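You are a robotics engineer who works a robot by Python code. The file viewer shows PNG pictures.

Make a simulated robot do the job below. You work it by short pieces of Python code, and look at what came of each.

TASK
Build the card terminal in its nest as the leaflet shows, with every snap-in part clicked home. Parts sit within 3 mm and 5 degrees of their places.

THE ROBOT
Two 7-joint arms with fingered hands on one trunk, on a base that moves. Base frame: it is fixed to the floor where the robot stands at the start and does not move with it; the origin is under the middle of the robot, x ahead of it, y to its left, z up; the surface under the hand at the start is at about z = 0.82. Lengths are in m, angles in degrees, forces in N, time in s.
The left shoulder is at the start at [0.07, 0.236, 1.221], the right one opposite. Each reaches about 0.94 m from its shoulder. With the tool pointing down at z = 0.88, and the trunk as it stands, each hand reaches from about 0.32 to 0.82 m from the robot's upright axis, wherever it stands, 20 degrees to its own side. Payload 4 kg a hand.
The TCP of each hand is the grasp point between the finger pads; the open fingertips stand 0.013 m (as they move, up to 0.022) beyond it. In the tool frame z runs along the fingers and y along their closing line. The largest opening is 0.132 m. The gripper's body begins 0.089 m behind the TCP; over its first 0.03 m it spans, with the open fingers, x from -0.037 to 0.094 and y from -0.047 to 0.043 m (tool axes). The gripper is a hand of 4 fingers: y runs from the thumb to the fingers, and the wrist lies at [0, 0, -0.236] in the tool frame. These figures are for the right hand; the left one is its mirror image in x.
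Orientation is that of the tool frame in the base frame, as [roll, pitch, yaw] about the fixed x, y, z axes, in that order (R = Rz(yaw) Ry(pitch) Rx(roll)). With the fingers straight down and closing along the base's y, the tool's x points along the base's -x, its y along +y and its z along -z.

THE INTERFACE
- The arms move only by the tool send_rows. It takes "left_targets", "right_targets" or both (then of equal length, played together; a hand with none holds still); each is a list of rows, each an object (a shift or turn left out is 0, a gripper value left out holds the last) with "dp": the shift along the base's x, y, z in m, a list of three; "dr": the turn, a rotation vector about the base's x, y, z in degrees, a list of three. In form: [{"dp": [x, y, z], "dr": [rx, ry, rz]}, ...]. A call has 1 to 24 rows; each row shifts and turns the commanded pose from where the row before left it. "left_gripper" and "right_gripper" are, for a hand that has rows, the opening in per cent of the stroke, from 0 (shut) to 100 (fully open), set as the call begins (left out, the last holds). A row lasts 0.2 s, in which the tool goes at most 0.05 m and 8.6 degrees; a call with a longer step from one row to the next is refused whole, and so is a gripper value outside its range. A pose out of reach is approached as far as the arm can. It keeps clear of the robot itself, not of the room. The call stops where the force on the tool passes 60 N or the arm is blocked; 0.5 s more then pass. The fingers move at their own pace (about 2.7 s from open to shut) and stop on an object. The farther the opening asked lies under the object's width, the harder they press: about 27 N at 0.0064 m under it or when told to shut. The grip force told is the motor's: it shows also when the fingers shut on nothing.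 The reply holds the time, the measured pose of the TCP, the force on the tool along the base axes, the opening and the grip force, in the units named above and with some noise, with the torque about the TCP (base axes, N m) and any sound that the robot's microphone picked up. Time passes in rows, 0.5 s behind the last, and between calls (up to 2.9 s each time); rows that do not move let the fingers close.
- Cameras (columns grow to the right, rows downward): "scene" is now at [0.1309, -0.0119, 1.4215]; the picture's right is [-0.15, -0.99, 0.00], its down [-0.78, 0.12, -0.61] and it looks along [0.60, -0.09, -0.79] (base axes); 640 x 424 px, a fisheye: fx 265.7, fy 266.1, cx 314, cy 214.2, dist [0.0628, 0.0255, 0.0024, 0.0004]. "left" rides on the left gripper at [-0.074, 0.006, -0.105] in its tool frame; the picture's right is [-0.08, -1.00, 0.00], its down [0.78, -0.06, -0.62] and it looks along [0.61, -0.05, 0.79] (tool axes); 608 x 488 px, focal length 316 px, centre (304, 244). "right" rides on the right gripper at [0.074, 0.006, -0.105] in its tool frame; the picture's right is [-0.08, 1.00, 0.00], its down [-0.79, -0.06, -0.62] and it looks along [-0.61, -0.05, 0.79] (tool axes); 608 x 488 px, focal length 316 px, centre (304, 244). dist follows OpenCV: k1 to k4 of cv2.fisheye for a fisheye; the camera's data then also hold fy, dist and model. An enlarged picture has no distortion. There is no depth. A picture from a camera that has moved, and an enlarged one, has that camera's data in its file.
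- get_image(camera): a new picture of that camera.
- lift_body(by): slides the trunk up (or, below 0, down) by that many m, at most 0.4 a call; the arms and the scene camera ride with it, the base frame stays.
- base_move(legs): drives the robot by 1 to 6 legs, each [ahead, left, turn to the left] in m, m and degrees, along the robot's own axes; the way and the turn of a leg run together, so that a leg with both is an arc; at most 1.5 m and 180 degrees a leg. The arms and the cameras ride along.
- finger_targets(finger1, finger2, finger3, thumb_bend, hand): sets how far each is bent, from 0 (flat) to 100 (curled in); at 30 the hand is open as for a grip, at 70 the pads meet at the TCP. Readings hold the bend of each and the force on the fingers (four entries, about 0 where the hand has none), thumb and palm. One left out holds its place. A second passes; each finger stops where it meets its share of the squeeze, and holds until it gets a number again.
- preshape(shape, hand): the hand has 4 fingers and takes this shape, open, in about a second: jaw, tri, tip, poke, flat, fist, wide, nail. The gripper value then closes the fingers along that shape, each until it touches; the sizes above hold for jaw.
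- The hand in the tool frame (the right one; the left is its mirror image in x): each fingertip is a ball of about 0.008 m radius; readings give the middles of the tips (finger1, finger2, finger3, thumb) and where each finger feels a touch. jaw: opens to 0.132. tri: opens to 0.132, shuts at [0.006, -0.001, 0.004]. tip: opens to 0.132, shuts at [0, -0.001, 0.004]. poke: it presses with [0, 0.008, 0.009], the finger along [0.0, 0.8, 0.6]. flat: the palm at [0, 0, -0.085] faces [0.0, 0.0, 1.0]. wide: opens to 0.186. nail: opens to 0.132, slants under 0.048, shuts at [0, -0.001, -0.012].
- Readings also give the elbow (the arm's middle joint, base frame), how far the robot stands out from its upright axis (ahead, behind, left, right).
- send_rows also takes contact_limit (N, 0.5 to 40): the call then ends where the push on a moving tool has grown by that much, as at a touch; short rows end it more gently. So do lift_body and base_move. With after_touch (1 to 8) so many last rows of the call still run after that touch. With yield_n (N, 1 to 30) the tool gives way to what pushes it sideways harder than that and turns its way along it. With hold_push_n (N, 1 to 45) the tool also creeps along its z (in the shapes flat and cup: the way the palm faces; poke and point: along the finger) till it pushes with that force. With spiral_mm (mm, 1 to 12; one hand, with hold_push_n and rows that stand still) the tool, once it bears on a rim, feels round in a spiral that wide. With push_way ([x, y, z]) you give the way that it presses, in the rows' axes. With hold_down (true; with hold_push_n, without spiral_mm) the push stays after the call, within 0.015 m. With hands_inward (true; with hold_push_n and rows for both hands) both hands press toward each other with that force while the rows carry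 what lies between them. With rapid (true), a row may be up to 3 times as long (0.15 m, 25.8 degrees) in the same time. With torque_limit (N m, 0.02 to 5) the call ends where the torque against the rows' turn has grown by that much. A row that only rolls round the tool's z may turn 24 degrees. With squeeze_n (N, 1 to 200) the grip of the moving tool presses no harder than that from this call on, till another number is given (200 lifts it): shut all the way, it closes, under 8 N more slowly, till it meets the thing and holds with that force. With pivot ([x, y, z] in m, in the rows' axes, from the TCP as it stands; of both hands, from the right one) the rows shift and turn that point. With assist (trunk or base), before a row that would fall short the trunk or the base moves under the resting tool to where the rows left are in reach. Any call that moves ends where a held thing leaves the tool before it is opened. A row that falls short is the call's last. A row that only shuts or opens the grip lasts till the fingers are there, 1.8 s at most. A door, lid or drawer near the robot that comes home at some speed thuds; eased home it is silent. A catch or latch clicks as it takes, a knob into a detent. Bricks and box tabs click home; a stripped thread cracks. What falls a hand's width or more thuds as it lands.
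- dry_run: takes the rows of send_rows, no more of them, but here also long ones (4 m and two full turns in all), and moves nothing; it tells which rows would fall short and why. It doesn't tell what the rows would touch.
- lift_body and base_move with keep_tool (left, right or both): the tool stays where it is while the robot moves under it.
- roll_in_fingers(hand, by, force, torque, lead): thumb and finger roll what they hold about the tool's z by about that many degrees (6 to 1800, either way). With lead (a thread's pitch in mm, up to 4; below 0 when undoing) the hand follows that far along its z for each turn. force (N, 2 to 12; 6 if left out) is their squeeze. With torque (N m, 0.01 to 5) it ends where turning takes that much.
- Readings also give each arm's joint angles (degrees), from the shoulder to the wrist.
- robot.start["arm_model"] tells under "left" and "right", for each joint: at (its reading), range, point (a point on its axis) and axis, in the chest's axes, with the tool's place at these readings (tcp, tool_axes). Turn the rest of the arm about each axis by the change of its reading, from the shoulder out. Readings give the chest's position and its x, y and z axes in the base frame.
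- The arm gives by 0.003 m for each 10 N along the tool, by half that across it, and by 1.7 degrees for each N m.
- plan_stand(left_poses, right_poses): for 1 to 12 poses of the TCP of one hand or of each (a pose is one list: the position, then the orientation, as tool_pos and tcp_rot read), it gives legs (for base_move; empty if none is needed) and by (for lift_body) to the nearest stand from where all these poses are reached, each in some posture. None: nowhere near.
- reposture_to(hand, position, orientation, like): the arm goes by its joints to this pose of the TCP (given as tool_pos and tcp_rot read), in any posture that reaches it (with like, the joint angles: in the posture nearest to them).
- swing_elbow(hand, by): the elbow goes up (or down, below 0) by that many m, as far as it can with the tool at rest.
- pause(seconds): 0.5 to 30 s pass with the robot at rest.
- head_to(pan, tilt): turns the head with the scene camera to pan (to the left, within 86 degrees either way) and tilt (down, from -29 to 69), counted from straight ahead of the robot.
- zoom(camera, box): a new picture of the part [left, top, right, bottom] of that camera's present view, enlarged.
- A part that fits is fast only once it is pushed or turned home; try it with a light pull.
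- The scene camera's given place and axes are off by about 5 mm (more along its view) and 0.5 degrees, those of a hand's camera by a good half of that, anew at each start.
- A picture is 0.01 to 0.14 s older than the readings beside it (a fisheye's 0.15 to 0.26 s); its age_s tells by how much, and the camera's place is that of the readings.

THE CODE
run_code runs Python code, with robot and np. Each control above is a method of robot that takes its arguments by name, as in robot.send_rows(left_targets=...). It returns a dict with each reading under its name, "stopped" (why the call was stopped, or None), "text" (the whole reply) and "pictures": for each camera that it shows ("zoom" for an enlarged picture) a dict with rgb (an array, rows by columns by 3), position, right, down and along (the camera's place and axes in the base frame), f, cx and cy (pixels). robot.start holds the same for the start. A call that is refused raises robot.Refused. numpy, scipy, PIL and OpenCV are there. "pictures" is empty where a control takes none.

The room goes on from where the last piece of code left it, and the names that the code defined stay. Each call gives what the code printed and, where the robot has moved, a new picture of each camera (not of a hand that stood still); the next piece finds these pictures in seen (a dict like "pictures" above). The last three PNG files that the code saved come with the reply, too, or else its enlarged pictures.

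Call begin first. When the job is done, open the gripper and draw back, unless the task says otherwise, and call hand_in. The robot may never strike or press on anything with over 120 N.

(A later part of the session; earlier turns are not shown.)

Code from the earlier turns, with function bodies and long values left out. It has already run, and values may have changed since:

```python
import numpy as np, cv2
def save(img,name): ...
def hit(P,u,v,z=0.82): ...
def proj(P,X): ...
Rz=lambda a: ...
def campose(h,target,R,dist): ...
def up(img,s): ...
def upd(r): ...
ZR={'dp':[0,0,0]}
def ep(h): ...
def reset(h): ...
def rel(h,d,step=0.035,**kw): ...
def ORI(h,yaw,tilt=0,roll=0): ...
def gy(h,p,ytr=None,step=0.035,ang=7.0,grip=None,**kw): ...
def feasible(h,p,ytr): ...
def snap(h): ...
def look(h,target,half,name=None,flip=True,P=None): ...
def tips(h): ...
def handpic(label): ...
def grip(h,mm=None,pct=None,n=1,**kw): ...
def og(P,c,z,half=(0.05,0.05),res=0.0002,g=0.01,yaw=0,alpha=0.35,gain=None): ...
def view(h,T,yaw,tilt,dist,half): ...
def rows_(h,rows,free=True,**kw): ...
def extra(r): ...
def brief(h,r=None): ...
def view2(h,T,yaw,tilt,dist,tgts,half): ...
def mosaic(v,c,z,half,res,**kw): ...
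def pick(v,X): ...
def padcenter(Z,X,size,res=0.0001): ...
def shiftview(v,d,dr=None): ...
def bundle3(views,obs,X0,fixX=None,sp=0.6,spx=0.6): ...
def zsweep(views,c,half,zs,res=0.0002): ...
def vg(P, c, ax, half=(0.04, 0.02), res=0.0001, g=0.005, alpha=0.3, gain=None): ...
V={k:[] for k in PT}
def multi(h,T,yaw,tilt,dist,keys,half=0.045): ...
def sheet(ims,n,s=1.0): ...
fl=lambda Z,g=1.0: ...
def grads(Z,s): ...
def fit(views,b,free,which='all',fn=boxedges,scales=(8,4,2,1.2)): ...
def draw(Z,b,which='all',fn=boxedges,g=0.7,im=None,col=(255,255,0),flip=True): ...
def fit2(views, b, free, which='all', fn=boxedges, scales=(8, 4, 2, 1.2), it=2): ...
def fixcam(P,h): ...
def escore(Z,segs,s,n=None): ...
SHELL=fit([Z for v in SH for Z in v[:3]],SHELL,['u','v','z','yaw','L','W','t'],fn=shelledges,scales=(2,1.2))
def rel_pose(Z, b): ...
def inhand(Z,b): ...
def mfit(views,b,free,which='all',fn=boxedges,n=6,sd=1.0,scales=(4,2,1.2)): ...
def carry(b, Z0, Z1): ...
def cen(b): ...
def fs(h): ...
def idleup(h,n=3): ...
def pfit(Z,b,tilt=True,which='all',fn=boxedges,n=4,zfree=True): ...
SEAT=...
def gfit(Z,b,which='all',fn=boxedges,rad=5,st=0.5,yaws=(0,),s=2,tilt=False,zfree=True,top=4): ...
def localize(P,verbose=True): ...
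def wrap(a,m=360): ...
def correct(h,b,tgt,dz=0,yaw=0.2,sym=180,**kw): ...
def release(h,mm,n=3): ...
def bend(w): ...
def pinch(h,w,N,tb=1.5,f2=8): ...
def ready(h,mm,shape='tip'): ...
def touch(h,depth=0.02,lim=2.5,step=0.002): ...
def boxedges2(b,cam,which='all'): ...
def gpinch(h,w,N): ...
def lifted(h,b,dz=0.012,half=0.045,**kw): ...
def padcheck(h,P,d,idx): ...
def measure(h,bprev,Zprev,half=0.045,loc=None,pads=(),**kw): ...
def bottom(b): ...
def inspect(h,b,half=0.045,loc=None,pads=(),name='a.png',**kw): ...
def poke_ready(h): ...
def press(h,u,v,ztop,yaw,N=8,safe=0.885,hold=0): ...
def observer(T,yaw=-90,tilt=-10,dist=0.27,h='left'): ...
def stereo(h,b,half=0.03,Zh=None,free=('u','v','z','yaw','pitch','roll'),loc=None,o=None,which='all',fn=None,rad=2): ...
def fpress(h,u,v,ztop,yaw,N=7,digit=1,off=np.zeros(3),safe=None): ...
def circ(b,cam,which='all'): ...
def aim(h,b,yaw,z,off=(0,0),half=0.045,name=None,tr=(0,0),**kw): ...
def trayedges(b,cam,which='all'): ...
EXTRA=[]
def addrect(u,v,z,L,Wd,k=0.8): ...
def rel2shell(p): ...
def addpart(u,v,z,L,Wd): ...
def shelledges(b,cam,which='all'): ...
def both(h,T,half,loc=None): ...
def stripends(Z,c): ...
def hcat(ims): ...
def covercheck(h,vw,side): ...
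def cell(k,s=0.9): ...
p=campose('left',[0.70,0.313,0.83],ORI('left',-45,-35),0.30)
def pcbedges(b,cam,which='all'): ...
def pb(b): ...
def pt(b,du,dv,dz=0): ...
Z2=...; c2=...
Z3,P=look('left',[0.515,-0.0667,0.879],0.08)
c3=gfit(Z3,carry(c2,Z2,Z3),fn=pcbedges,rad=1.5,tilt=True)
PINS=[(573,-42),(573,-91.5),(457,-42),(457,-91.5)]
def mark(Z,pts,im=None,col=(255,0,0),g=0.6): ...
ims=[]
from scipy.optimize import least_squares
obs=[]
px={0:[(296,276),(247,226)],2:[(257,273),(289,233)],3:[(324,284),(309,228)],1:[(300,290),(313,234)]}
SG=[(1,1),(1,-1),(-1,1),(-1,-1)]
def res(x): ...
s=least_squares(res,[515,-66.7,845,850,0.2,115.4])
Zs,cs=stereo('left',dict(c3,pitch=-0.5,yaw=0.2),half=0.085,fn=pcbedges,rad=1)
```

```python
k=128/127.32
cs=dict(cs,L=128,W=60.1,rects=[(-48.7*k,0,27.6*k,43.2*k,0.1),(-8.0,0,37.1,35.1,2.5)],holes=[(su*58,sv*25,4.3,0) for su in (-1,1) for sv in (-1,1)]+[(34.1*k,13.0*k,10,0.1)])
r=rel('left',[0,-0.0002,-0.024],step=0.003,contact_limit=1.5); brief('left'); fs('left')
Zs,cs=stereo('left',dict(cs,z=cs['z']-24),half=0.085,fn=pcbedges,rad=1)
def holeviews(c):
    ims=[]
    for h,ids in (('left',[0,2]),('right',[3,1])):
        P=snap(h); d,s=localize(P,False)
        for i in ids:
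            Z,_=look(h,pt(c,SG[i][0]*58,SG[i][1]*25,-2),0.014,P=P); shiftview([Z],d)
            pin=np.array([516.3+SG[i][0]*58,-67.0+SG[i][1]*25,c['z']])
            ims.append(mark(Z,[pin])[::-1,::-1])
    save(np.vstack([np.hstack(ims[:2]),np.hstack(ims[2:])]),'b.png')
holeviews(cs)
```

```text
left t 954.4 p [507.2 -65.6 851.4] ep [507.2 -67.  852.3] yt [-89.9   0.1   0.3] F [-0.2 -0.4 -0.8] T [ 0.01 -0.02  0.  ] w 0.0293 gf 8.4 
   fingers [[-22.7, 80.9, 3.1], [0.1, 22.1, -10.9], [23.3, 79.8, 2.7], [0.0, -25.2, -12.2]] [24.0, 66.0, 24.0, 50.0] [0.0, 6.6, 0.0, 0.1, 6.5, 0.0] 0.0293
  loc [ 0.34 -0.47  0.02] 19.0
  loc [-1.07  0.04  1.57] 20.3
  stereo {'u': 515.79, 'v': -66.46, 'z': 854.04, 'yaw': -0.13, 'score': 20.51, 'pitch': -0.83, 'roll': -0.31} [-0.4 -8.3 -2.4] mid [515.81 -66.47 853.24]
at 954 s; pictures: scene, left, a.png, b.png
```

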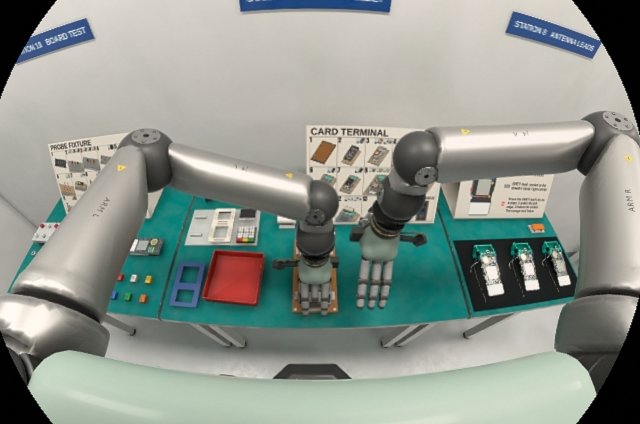

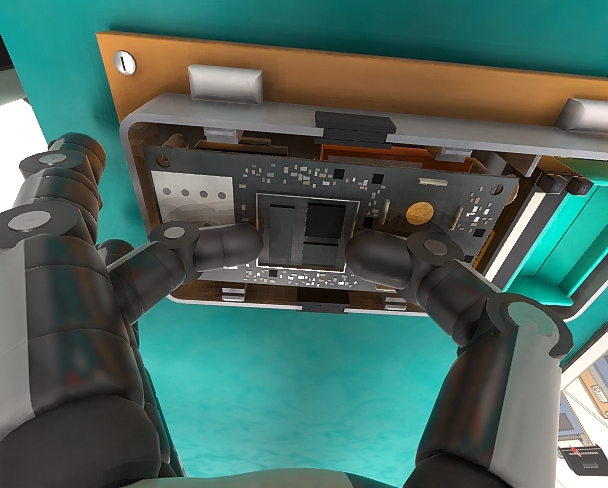

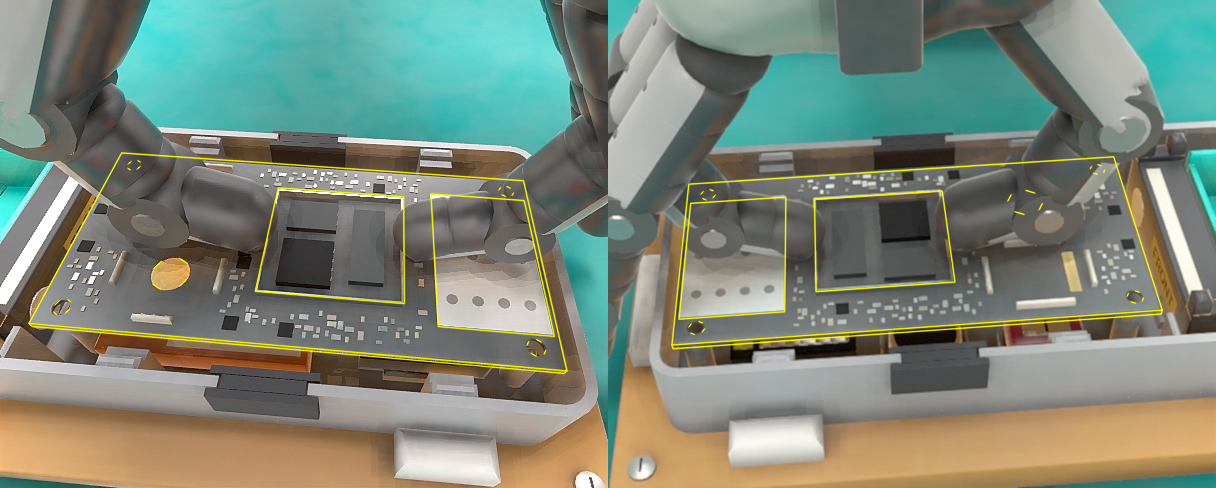

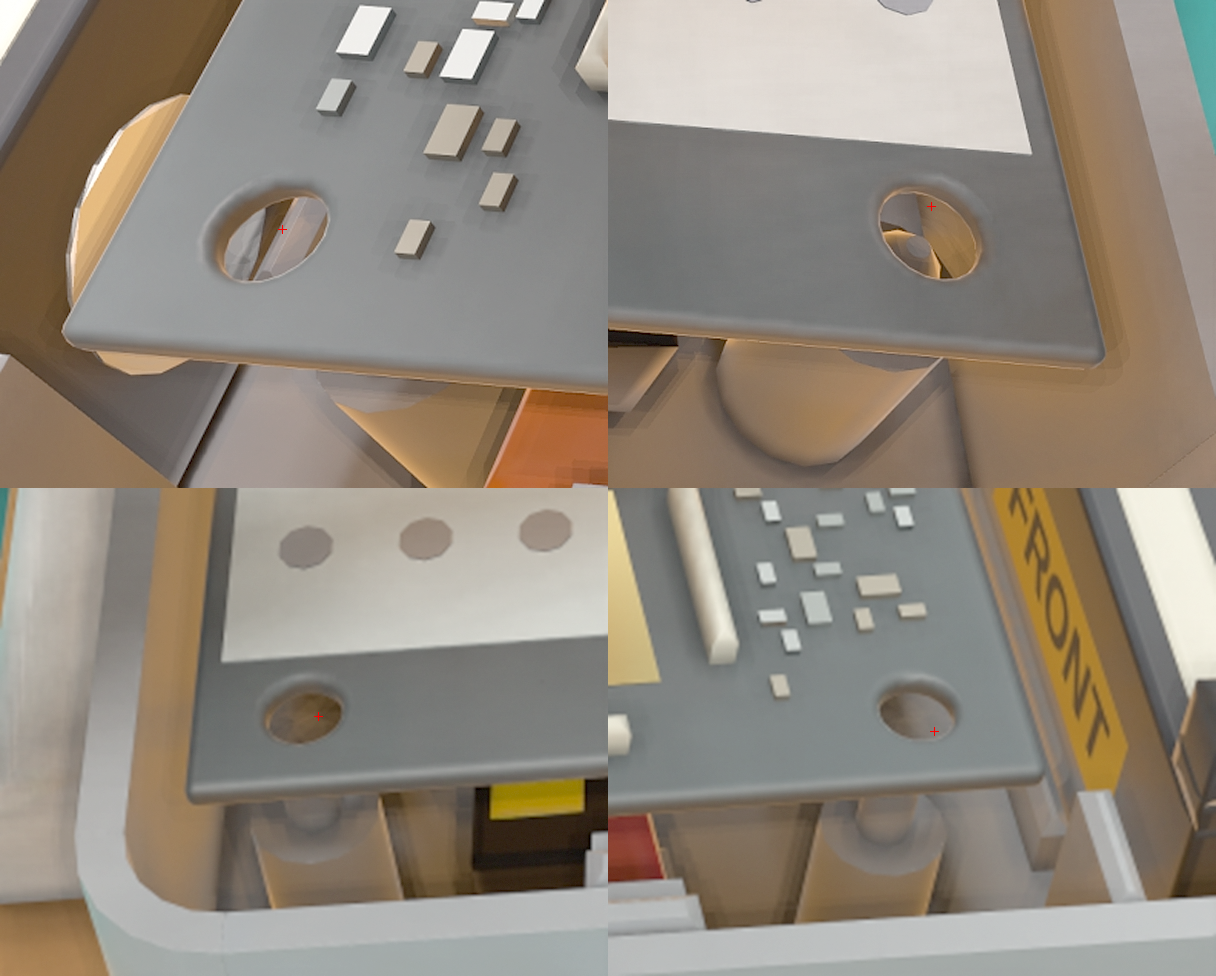

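```python
r=rel('left',[0.0003,-0.0003,-0.012],step=0.001,contact_limit=2.5); brief('left'); fs('left'); print([l for l in r['text'].split('\n') if 'heard' in l or l.startswith('left_touch')])
Zs,cs=stereo('left',dict(cs,z=ep('left')[2]*1000+2),half=0.085,fn=pcbedges,rad=1)
holeviews(cs)
```

```text
>> stopped in row 11 (left hand): TOUCH
left t 957.2 p [509.3 -66.6 844.2] ep [507.4 -67.2 844.2] yt [-89.8   0.1   0.3] F [ 0.2 -1.4  0.1] T [-0.01  0.02  0.05] w 0.0289 gf 8.0 STOP
   fingers [[-22.7, 80.9, 3.1], [0.1, 22.1, -10.9], [23.3, 79.8, 2.7], [0.0, -25.2, -12.2]] [24.0, 66.0, 24.0, 50.0] [0.0, 7.3, 0.0, 0.0, 6.8, 0.0] 0.0289
['left_touch: [-, [-0.0011, 0.0177, -0.0036], -, [-0.0005, -0.0188, -0.0027]]']
  loc [ 2.38 -0.21  0.05] 18.5
  loc [-1.35 -0.37  1.58] 20.2
  stereo {'u': 518.73, 'v': -66.52, 'z': 846.14, 'yaw': 0.19, 'score': 17.9, 'pitch': 0.15, 'roll': 0.36} [-0.4 -8.8 -1.7] mid [518.73 -66.51 845.34]
at 957 s; pictures: scene, left, a.png, b.png
```

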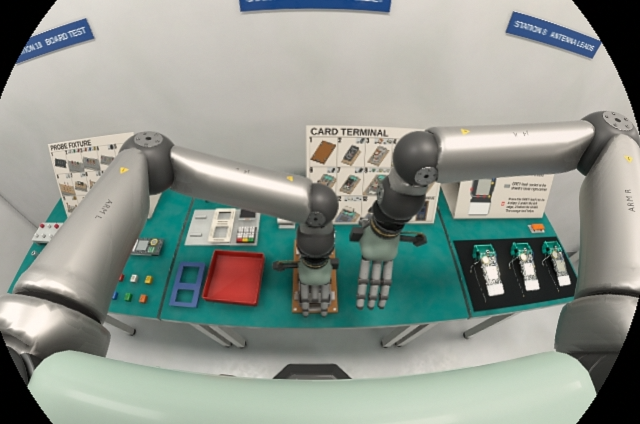

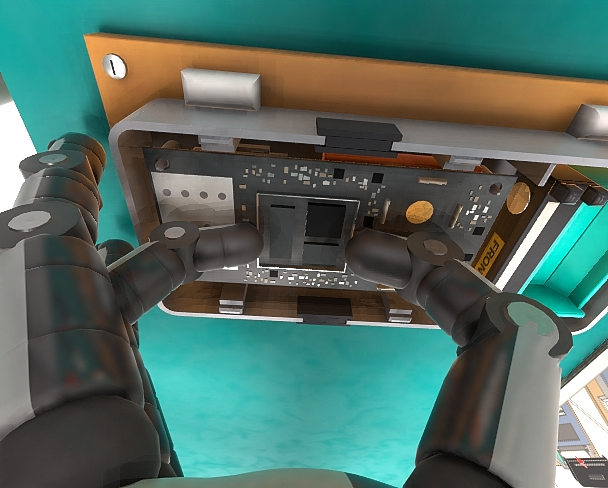

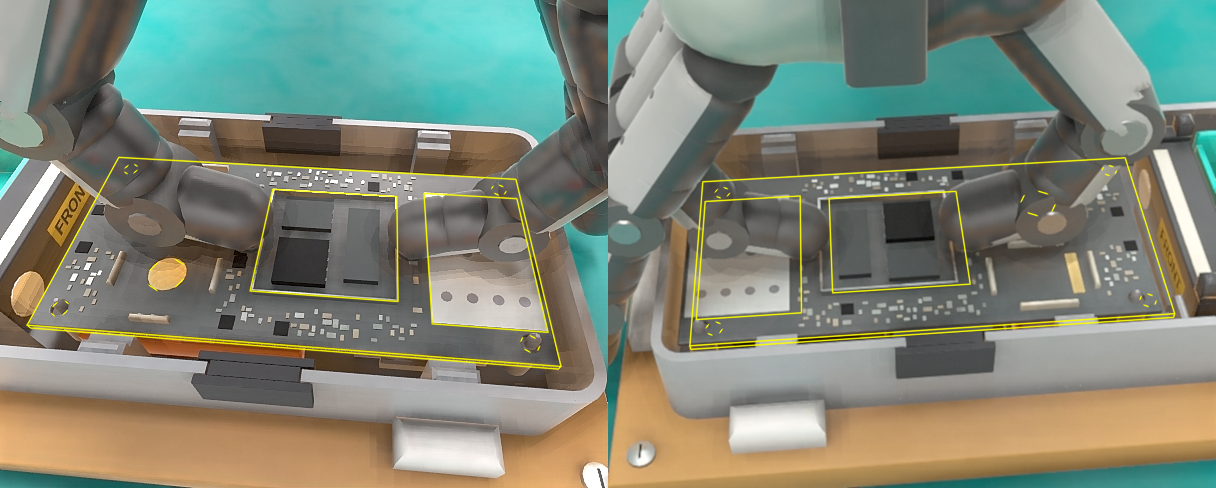

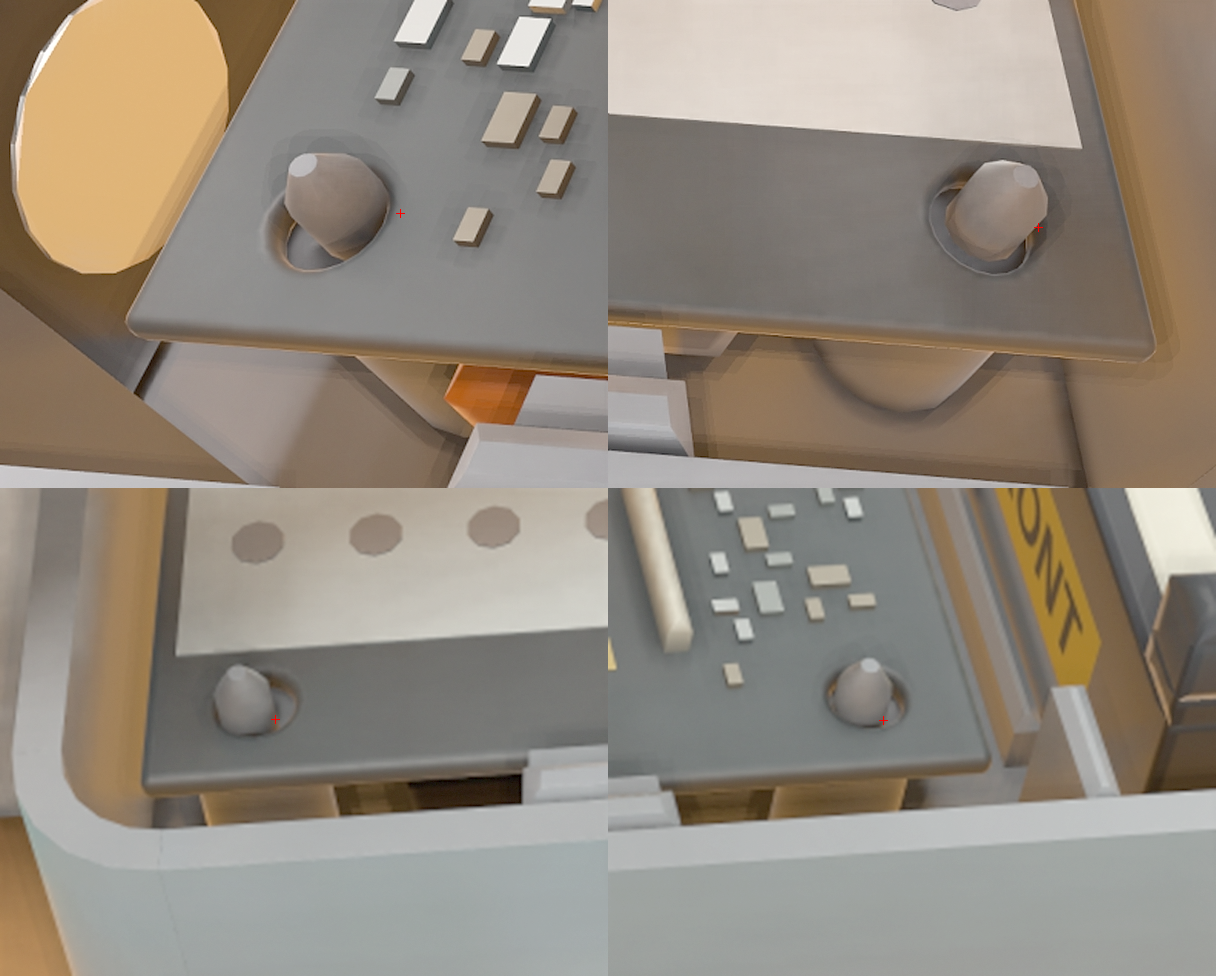

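```python
def heard(r): return [l for l in r['text'].split('\n') if 'heard' in l or '_touch' in l]
r=rows_('left',[ZR]*8,hold_push_n=10); brief('left'); fs('left'); print(heard(r))
r=grip('left',36,n=3); fs('left'); print(heard(r))
rel('left',[0,0,0.03],step=0.004); brief('left')
Z,P=look('left',[0.516,-0.067,0.846],0.085); save(up(Z['rgb'][::-1,::-1],1.6),'a.png')
holeviews(dict(cs,u=516.5,z=845.6))
```

```text
left t 959.0 p [508.2 -67.3 842.7] ep [507.4 -67.2 842.7] yt [-89.9   0.    0.4] F [-0.7  0.3 10.1] T [ 0.02 -0.01  0.01] w 0.0307 gf 7.6 
   fingers [[-22.7, 80.9, 3.1], [0.2, 23.9, -12.8], [23.3, 79.8, 2.7], [0.1, -25.2, -11.9]] [24.0, 66.0, 24.0, 50.0] [0.1, 12.1, 0.1, 0.1, 11.4, 0.0] 0.0307
['left_touch: [-, [-0.0011, 0.0183, -0.0045], -, [0.0002, -0.0195, -0.0038]]']
   fingers [[-22.7, 80.9, 3.1], [0.2, 26.1, -11.1], [23.3, 79.8, 2.7], [0.8, -29.3, -11.8]] [24.0, 64.0, 24.0, 45.0] [0.1, 0.8, 0.1, 0.1, 1.5, 0.0] 0.0362
['left_touch: [-, [0.0012, 0.021, -0.0027], -, [0.0018, -0.0321, -0.0038]]']
left t 962.9 p [508.3 -65.9 869.4] ep [507.7 -66.8 871.6] yt [-89.8   0.1   0.2] F [-0.5 -0.7 -0.7] T [0.01 0.   0.02] w 0.0363 gf 0.2
at 963 s; pictures: scene, left, a.png, b.png
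```

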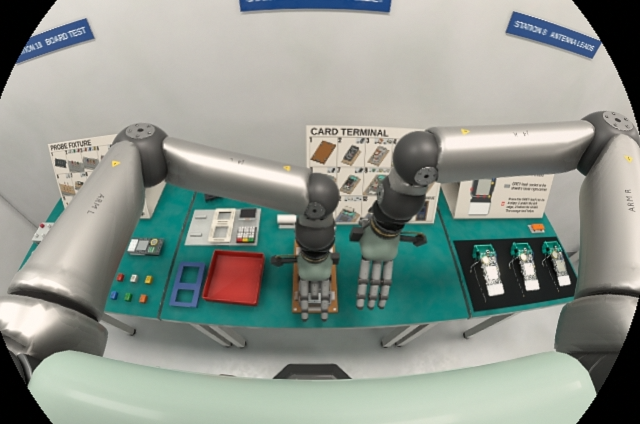

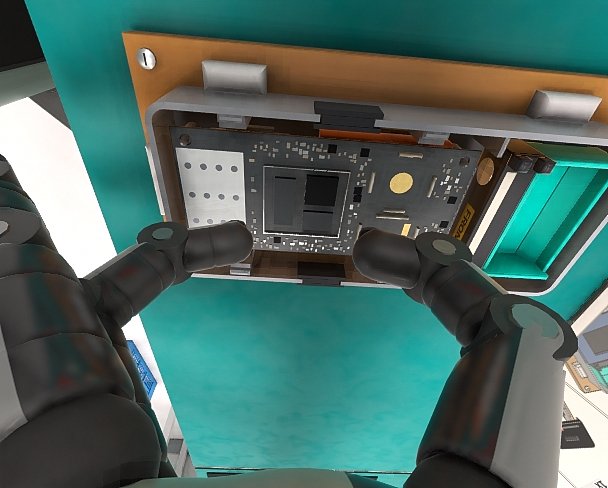

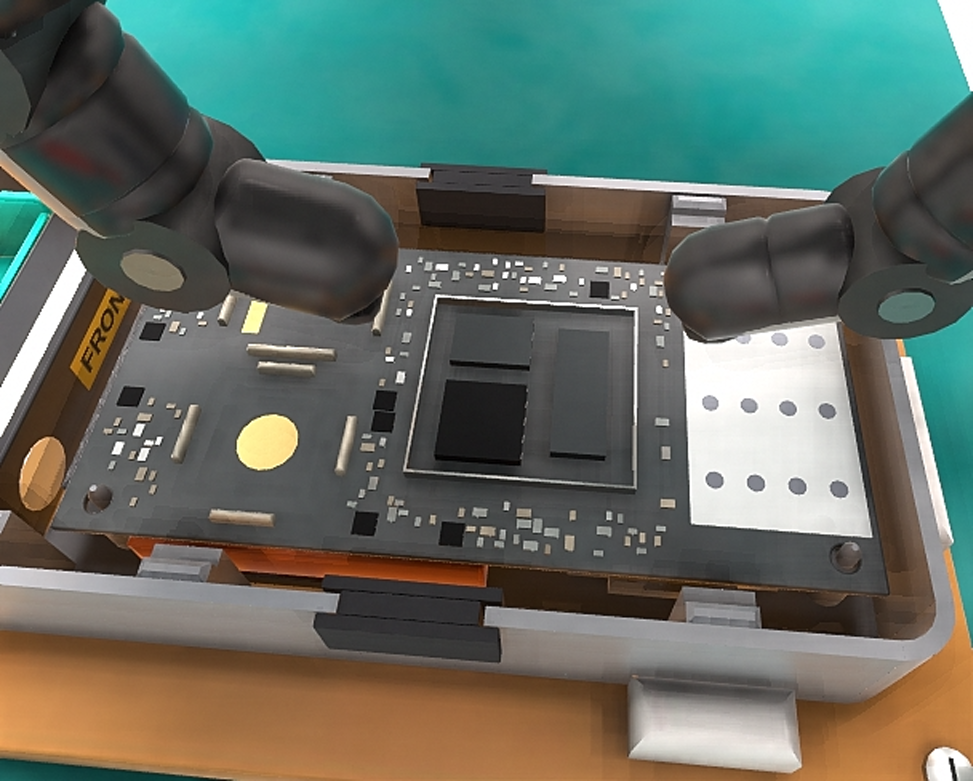

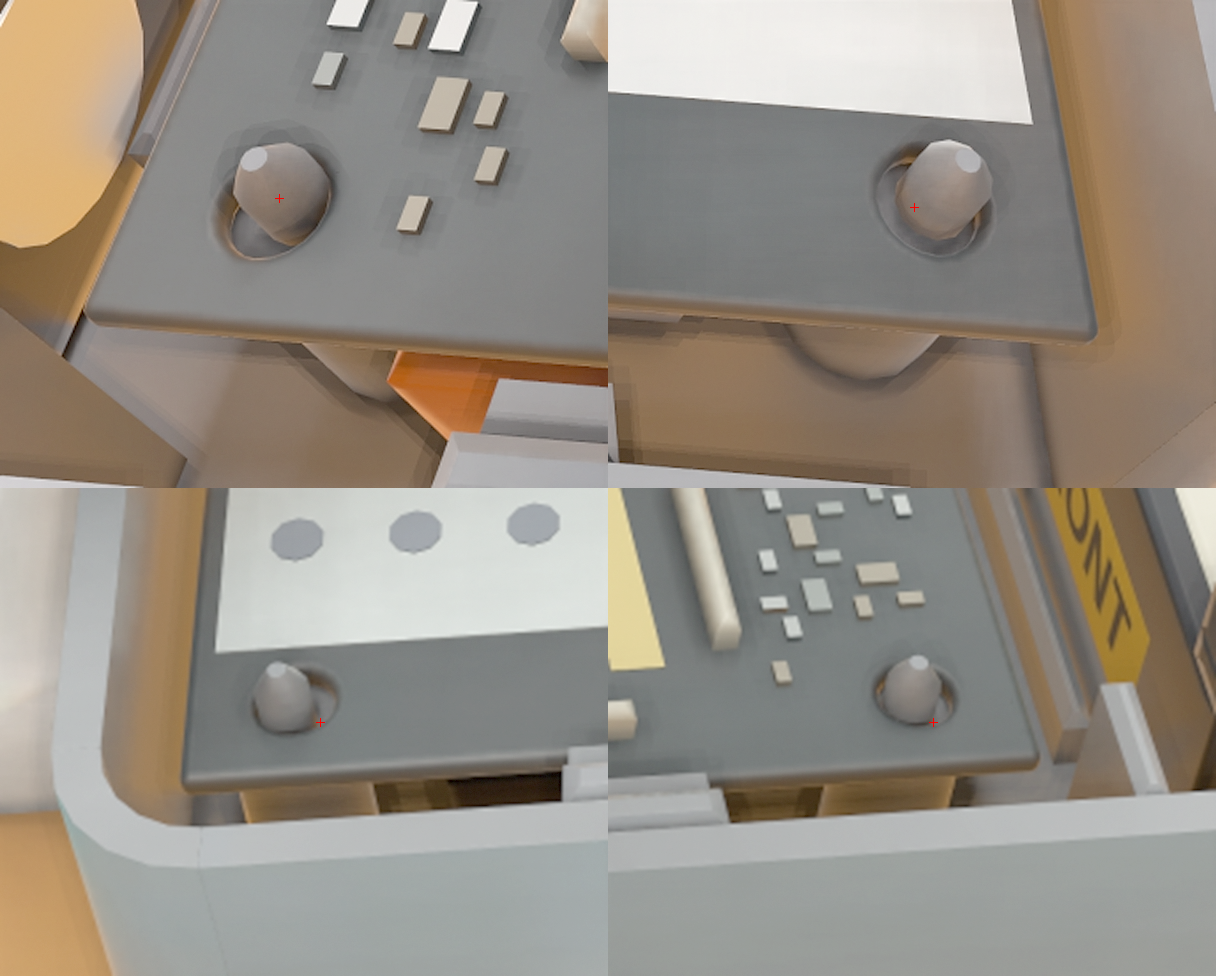

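```python
gy('left',[0.5085,-0.067,0.848],[-89.8,0,0],step=0.006)
r=touch('left',0.01,2,step=0.001)
for N in (16,24):
    r=rows_('left',[ZR]*7,hold_push_n=N); brief('left'); fs('left'); print(heard(r))
rel('left',[0,0,0.04],step=0.004); brief('left')
Z,P=look('left',[0.516,-0.067,0.846],0.085); save(up(Z['rgb'][::-1,::-1],1.6),'a.png')
```

```text
   >> stopped in row 4 (left hand): TOUCH
left t 965.6 p [510.  -65.8 845.2] ep [508.5 -66.7 845.2] yt [-89.8   0.1   0.2] F [-1.2  0.8  0. ] T [ 0.02  0.01 -0.03] w 0.0363 gf 0.0 STOP
left t 967.5 p [509.7 -67.7 843.5] ep [508.5 -66.7 843.5] yt [-89.7  -0.2   0.3] F [-1.3  1.4 15.6] T [ 0.02 -0.05  0.  ] w 0.0351 gf 0.0 
   fingers [[-21.9, 101.3, -11.8], [0.1, 24.7, -11.6], [23.3, 102.4, -12.0], [-0.8, -27.3, -12.8]] [0.0, 65.0, 0.0, 46.0] [0.0, 8.8, 0.0, 0.1, 7.4, 0.0] 0.0351
['left_touch: [-, [-0.001, 0.0196, -0.004], -, [0.0008, -0.0318, -0.0041]]']
left t 969.4 p [510.  -67.8 843.6] ep [508.5 -66.7 843.6] yt [-89.5  -0.1   0.5] F [-2.6  2.2 24.3] T [ 0.01 -0.03  0.06] w 0.0352 gf 0.0 
   fingers [[-21.9, 101.3, -11.8], [0.1, 24.7, -11.6], [23.3, 102.4, -12.0], [-0.8, -27.3, -12.8]] [0.0, 65.0, 0.0, 47.0] [0.0, 14.3, 0.1, 0.0, 11.9, 0.0] 0.0352
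['left_touch: [-, [-0.0037, 0.0206, -0.0036], -, [0.0005, -0.0289, -0.0036]]']
left t 972.1 p [507.5 -67.  874.8] ep [507.5 -67.  874.8] yt [-89.6  -0.1   0.2] F [ 0.6 -0.7  0.3] T [-0.01  0.01  0.01] w 0.0366 gf 0.1
at 972 s; pictures: scene, left, a.png
```

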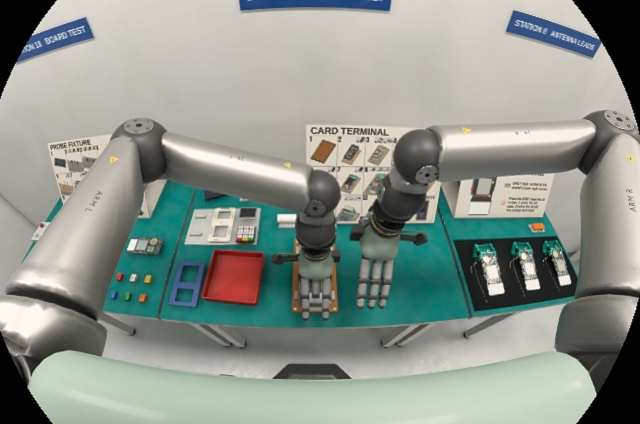

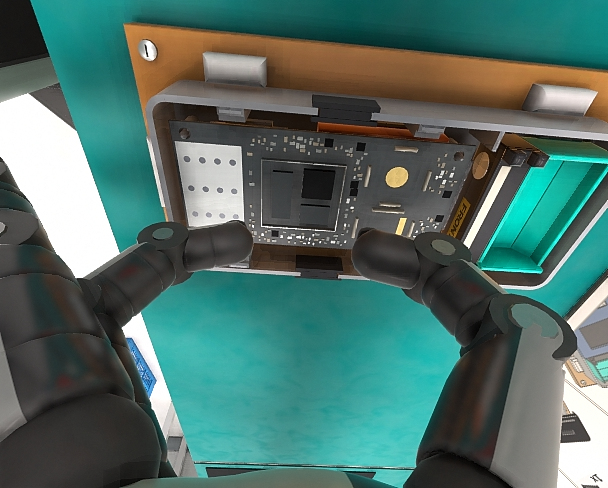

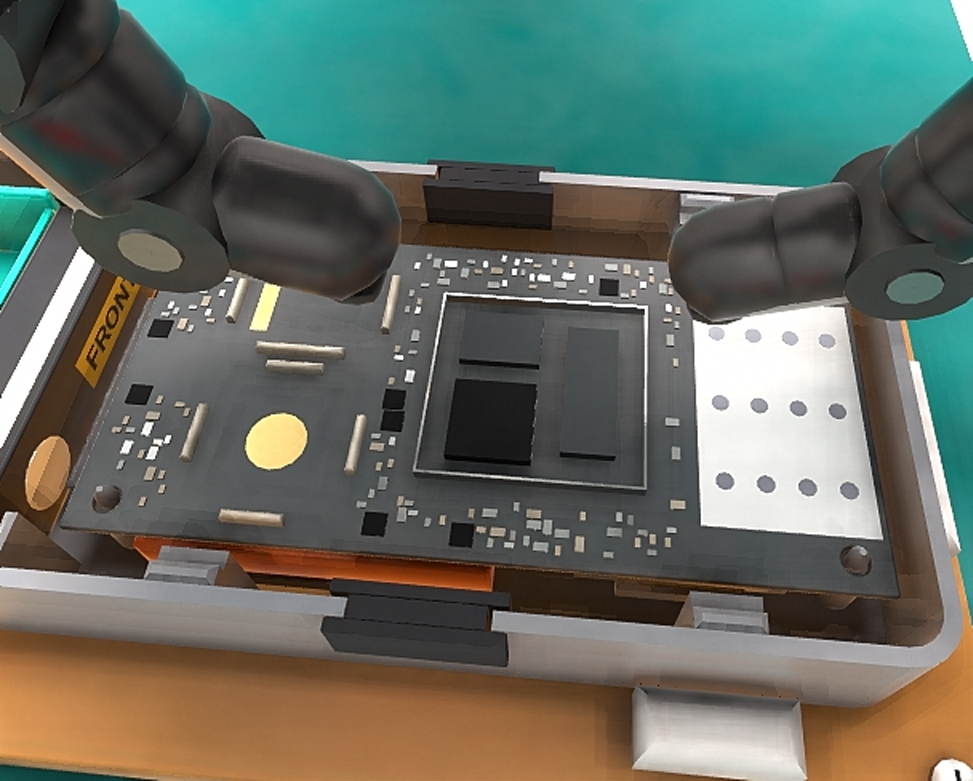

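```python
gy('right',[0.506,-0.26,0.98],[90,-5])
gy('left',[0.51,-0.06,0.92],[-90,0])
upd(robot.preshape(shape='wide',hand='left'))
observer([0.525,-0.067,0.846],yaw=-90,tilt=25,dist=0.20,h='left')
P=snap('left'); d,s=localize(P); Z,_=look('left',[0.52,-0.067,0.846],0.08,P=P); shiftview([Z,P],d); V['pcbtop']=(Z,P)
cp=gfit(Z,dict(cs,u=516.7,v=-66.7,z=845.8,yaw=0.2,pitch=0,roll=0),fn=pcbedges,rad=2); print(pb(cp))
save(up(draw(Z,cp,'all',pcbedges),1.5),'a.png')
Z2,_=look('left',[0.55,-0.067,0.846],0.04,P=snap('left')); shiftview([Z2],d); V['seats']=Z2
save(og(Z2,[0.551,-0.067],0.848,(0.022,0.034),0.00007,g=0.002,alpha=0.15),'b.png')
```

```text
observer [ 0.521 -0.046  0.914] True
  loc [0.42 0.66 0.04] 31.7
{'u': 515.52, 'v': -67.2, 'z': 845.11, 'yaw': 0.34, 'score': 26.34, 'pitch': 0.0, 'roll': 0.0}
at 977 s; pictures: scene, right, left, a.png, b.png
```

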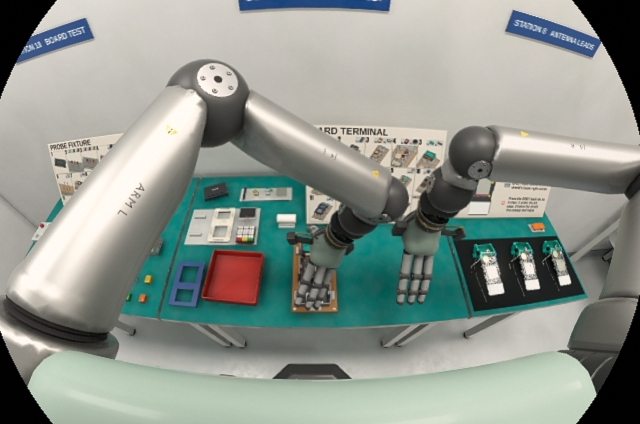

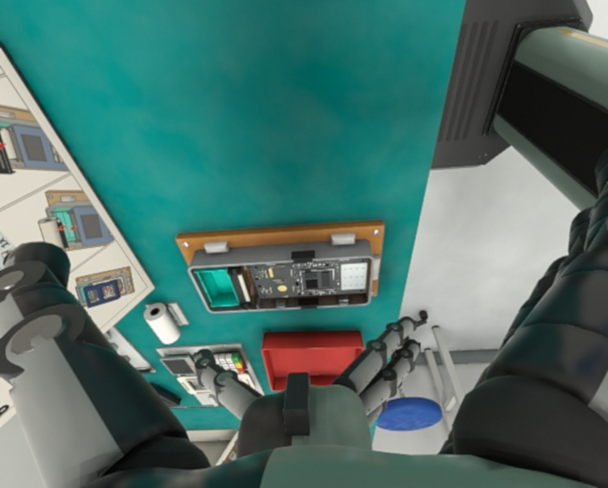

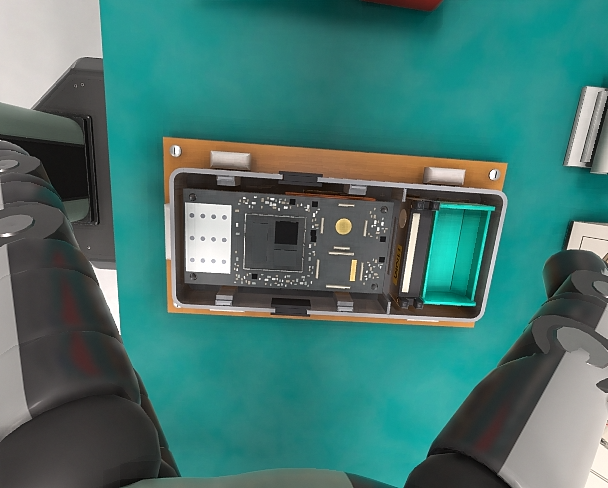

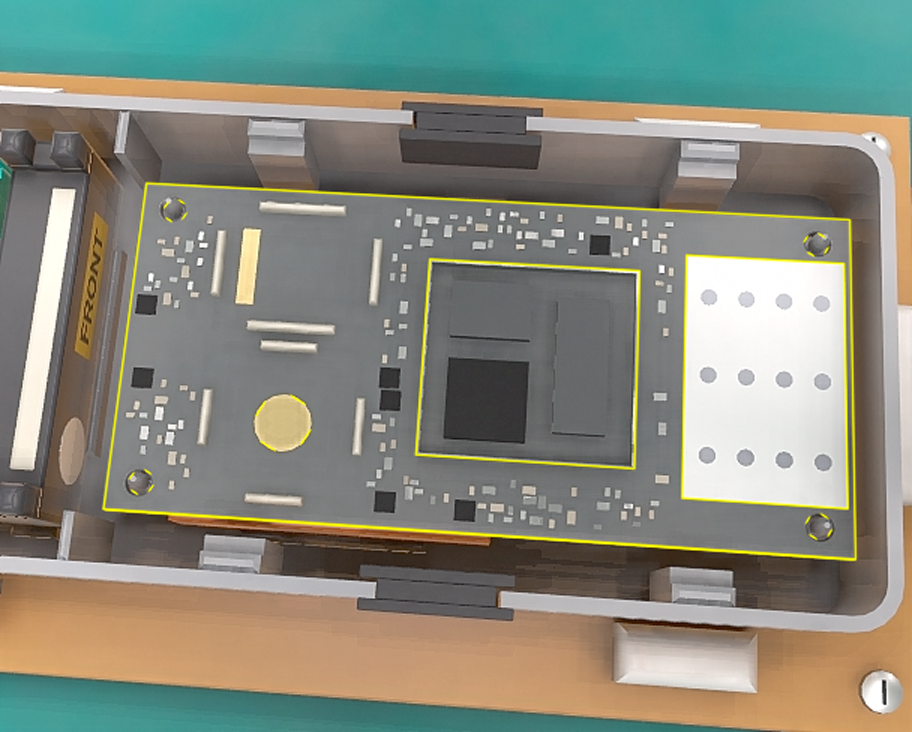

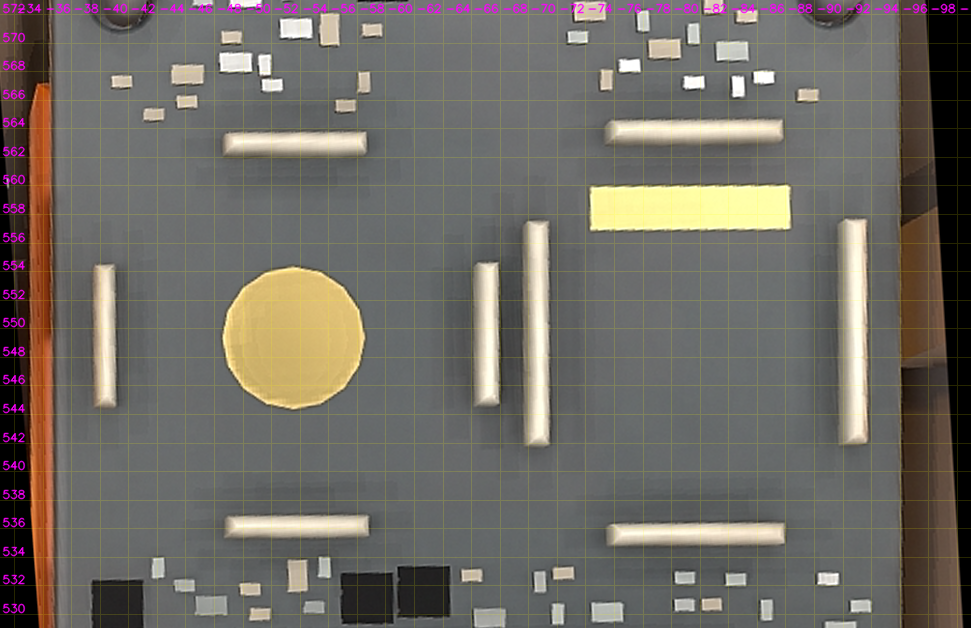

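```python
PCB=dict(cp); SEAT['cell']=(549.6,-53.7); SEAT['module']=(549.75,-81.65); SEAT['shield']=(507.5,-67.25)
q=pt(cp,-48.96,0)*1000; addpart(q[0],q[1],845.2,27.7,43.4); addpart(515.52,-67.2,845.1,128,60.1)
Z,P=V['pcbtop']; print(localize(P)[0]*1000)
save(og(Z,[0.61,-0.067],0.853,(0.035,0.045),0.0001,g=0.005,alpha=0.15),'c.png')
gy('left',[0.55,0.05,0.99],[-90,0])
gy('right',[0.50,-0.28,1.0],[90,0])
r=upd(robot.base_move(legs=[[0.06,0,0]])); print(r['stopped'],[l for l in r['text'].split('\n') if 'base' in l or 'chest' in l])
r=upd(robot.lift_body(by=-0.04)); reset('left'); reset('right'); print([l for l in r['text'].split('\n') if 'base' in l or 'chest' in l]); brief('left'); brief('right')
for p_,y_ in (([0.85,0.045,0.835],[-90,0]),([0.85,0.045,0.835],[0,0]),([0.85,0.285,0.835],[0,0]),([0.508,-0.067,0.845],[-90,0])): print(p_,y_,feasible('left',p_,y_))
```

```text
loc [-0.   -0.03  0.03] 31.2
[-0.0043 -0.0258  0.0325]
None ['chest position: [0.1561, -0.0871, 1.3038]', 'chest axes: [[0.9867, -0.1627, -0.0044], [0.1627, 0.9867, 0.0005], [0.0043, -0.0012, 1.0]]']
['chest position: [0.154, -0.0863, 1.264]', 'chest axes: [[0.9867, -0.1627, -0.0031], [0.1627, 0.9867, 0.0005], [0.003, -0.001, 1.0]]']
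left t 981.8 p [610.7  50.3 949.5] ep [610.7  50.3 949.5] yt [-90.2   0.1   0. ] F [-0.4  0.1 -0.4] T [ 0.03  0.02 -0.02] w 0.1851 gf 0.1 
right t 981.8 p [ 559.6 -278.5  961.5] ep [ 559.6 -278.5  961.5] yt [90.   0.  -0.1] F [ 0.3  0.  -0.3] T [-0.    0.02 -0.02] w 0.1849 gf 0.0 
[0.85, 0.045, 0.835] [-90, 0] (True, 'every row is in reach')
[0.85, 0.045, 0.835] [0, 0] (True, 'every row is in reach')
[0.85, 0.285, 0.835] [0, 0] (True, 'every row is in reach')
[0.508, -0.067, 0.845] [-90, 0] (True, 'every row is in reach')
at 982 s; pictures: scene, right, left, c.png
```

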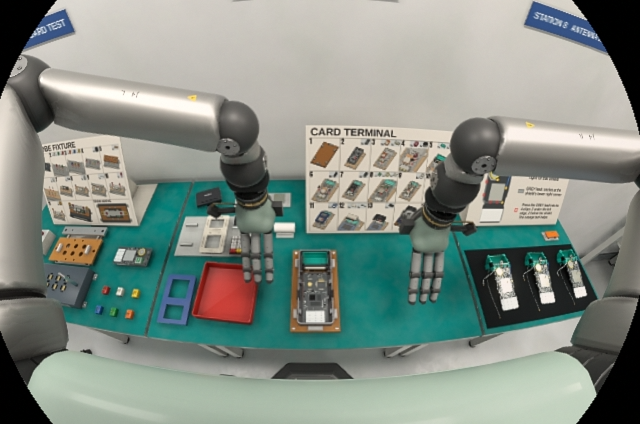

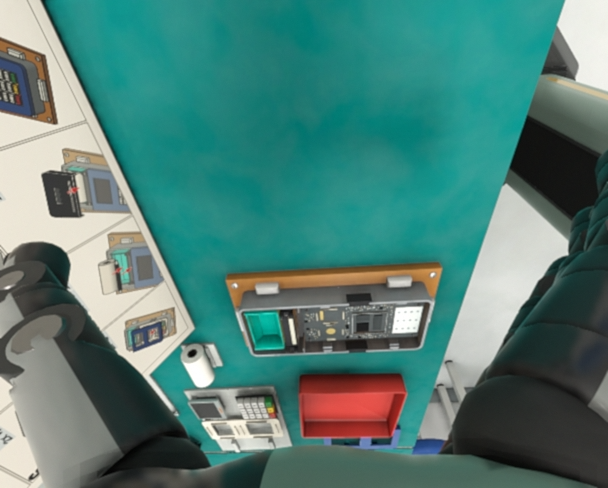

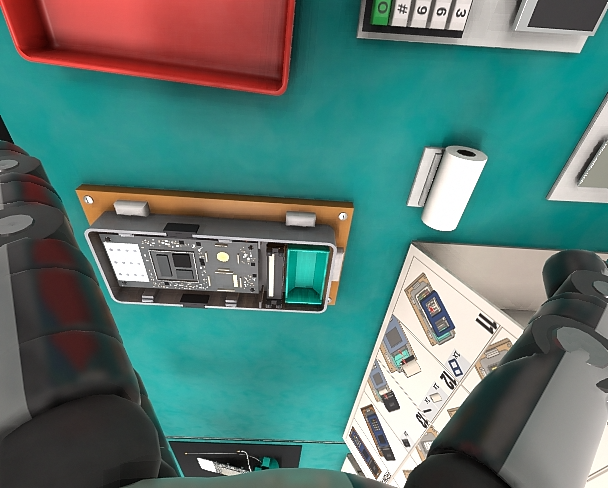

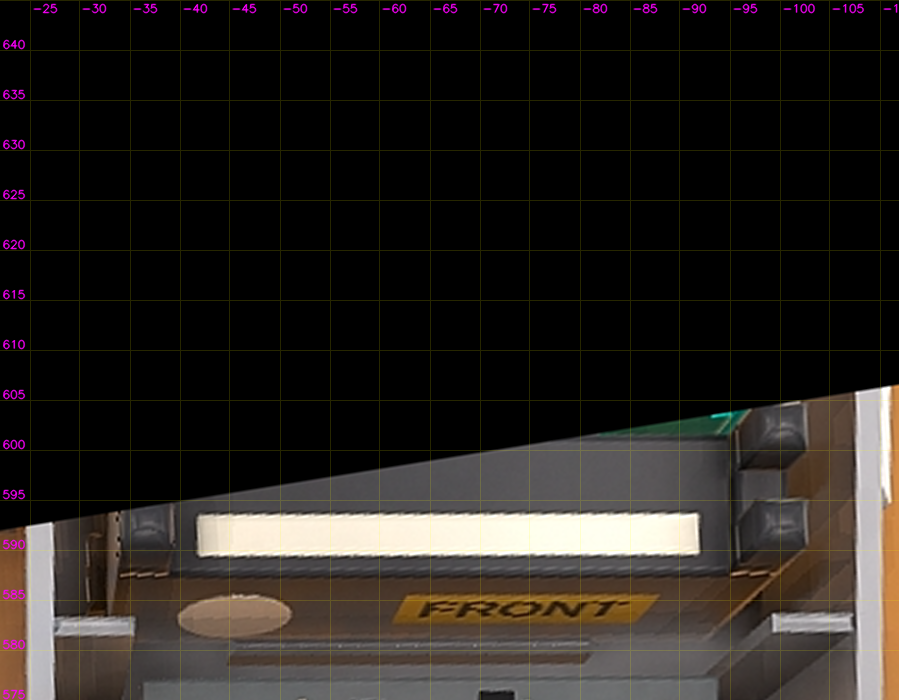

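```python
addpart(591.6,-66.8,853.1,4.2,50)
gy('left',[0.70,0.13,0.95],[-30,0])
observer([0.848,0.105,0.833],yaw=0,tilt=-15,dist=0.22,h='left')
Z,P=look('left',[0.848,0.105,0.833],0.10,'a.png'); V['rack1']=(Z,P)
Z,P=look('left',[0.85,0.09,0.833],0.035,'b.png'); V['mod1']=Z
V['cell1']=look('left',[0.84,0.137,0.833],0.03)[0]; V['shield1']=look('left',[0.845,0.045,0.833],0.04)[0]
save(np.hstack([V['cell1']['rgb'][::-1,::-1],V['shield1']['rgb'][::-1,::-1]]),'c.png')
```

```text
observer [0.772 0.1   0.884] True
at 986 s; pictures: scene, left, a.png, b.png, c.png
```

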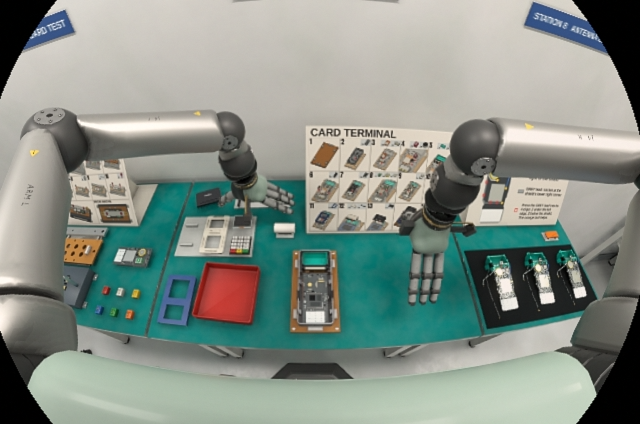

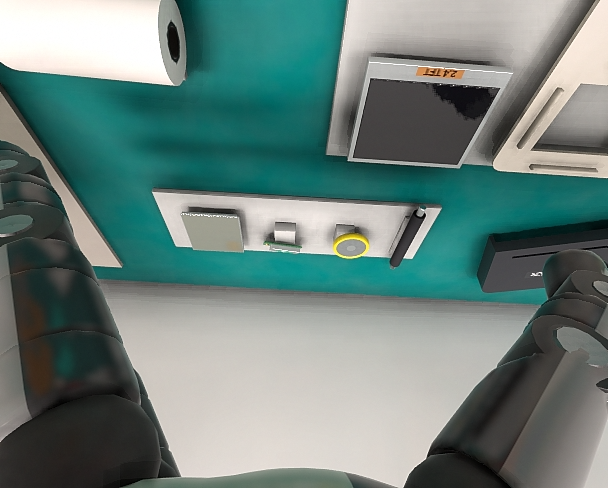

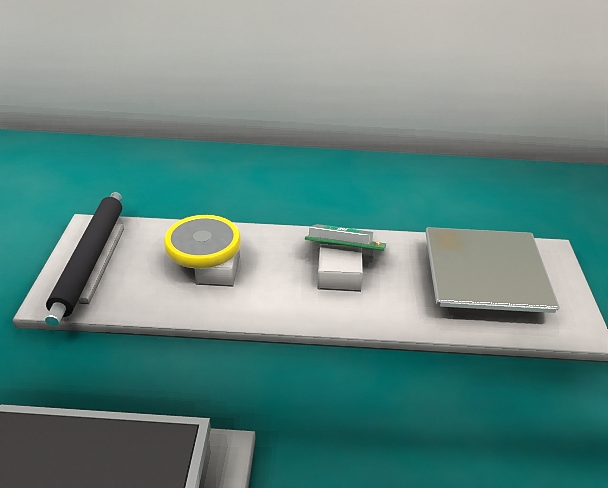

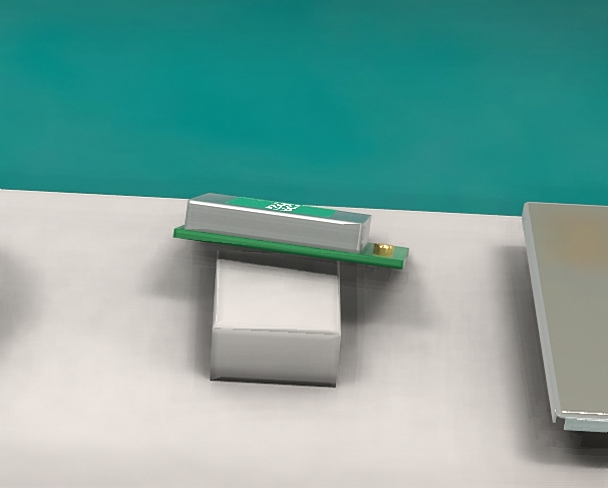

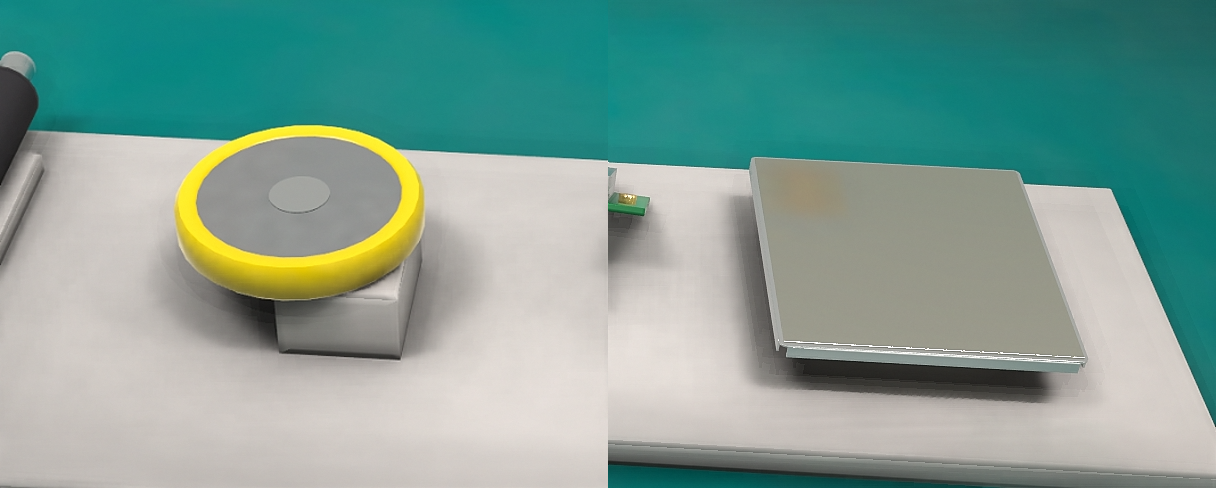

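```python
Z,P=V['rack1']; print('back edge',hit(P,(304,290),0.82))
gy('left',[0.79,0.12,0.93],[0,0])
ready('left',40,'tip')
p=campose('left',[0.85,0.09,0.833],ORI('left',-90,-5),0.20); print(p,feasible('left',p,[-90,-5]))
gy('left',[p[0]-0.03,p[1],0.93],[-90,-5]); gy('left',p,[-90,-5]); brief('left')
Z,P=look('left',[0.85,0.09,0.833],0.03,'a.png'); V['mod2']=Z
V['cell2']=look('left',[0.84,0.137,0.833],0.03)[0]; V['shield2']=look('left',[0.845,0.045,0.833],0.04)[0]; V['roller2']=look('left',[0.84,0.18,0.833],0.045)[0]
save(np.hstack([V['cell2']['rgb'][::-1,::-1],V['shield2']['rgb'][::-1,::-1]]),'c.png')
```

```text
Traceback (most recent call last):
  File "code138", line 1, in <module>
    Z,P=V['rack1']; print('back edge',hit(P,(304,290),0.82))
                                      ~~~^^^^^^^^^^^^^^^^^^
  File "code4", line 11, in hit
    o,d=ray(P,u,v); return o+d*(z-o[2])/d[2]
        ~~~^^^^^^^
  File "code4", line 7, in ray
    x,y=(u-P['cx'])/P['f'],(v-P['cy'])/P['f']
         ~^~~~~~~~
TypeError: unsupported operand type(s) for -: 'tuple' and 'float'
at 986 s; pictures: none, as the robot has not moved
```

```python
Z,P=V['rack1']; be=hit(P,304,290,0.82); print('back edge',be)
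gy('left',[0.79,0.12,0.93],[0,0])
ready('left',40,'tip')
p=campose('left',[0.85,0.09,0.833],ORI('left',-90,-5),0.20); print(p,feasible('left',p,[-90,-5]))
if be[0]>0.96:
    gy('left',[p[0]-0.03,p[1],0.93],[-90,-5]); gy('left',p,[-90,-5]); brief('left')
    Z,P=look('left',[0.85,0.09,0.833],0.03,'a.png'); V['mod2']=Z
    V['cell2']=look('left',[0.84,0.137,0.833],0.03)[0]; V['shield2']=look('left',[0.845,0.045,0.833],0.04)[0]; V['roller2']=look('left',[0.84,0.18,0.833],0.045)[0]
    save(np.hstack([V['cell2']['rgb'][::-1,::-1],V['shield2']['rgb'][::-1,::-1]]),'c.png')
```

```text
back edge [0.9337 0.113  0.82  ]
   fingers [[-23.4, 100.9, -10.1], [-0.1, 26.4, 6.0], [23.9, 100.8, -10.6], [-0.2, -30.6, 3.2]] [2.0, 58.0, 2.0, 57.0] [0.0, 0.1, 0.0, 0.0, 0.0, 0.2] 0.0399
[0.846  0.1425 0.8817] (True, 'every row is in reach')
at 991 s; pictures: scene, left
```

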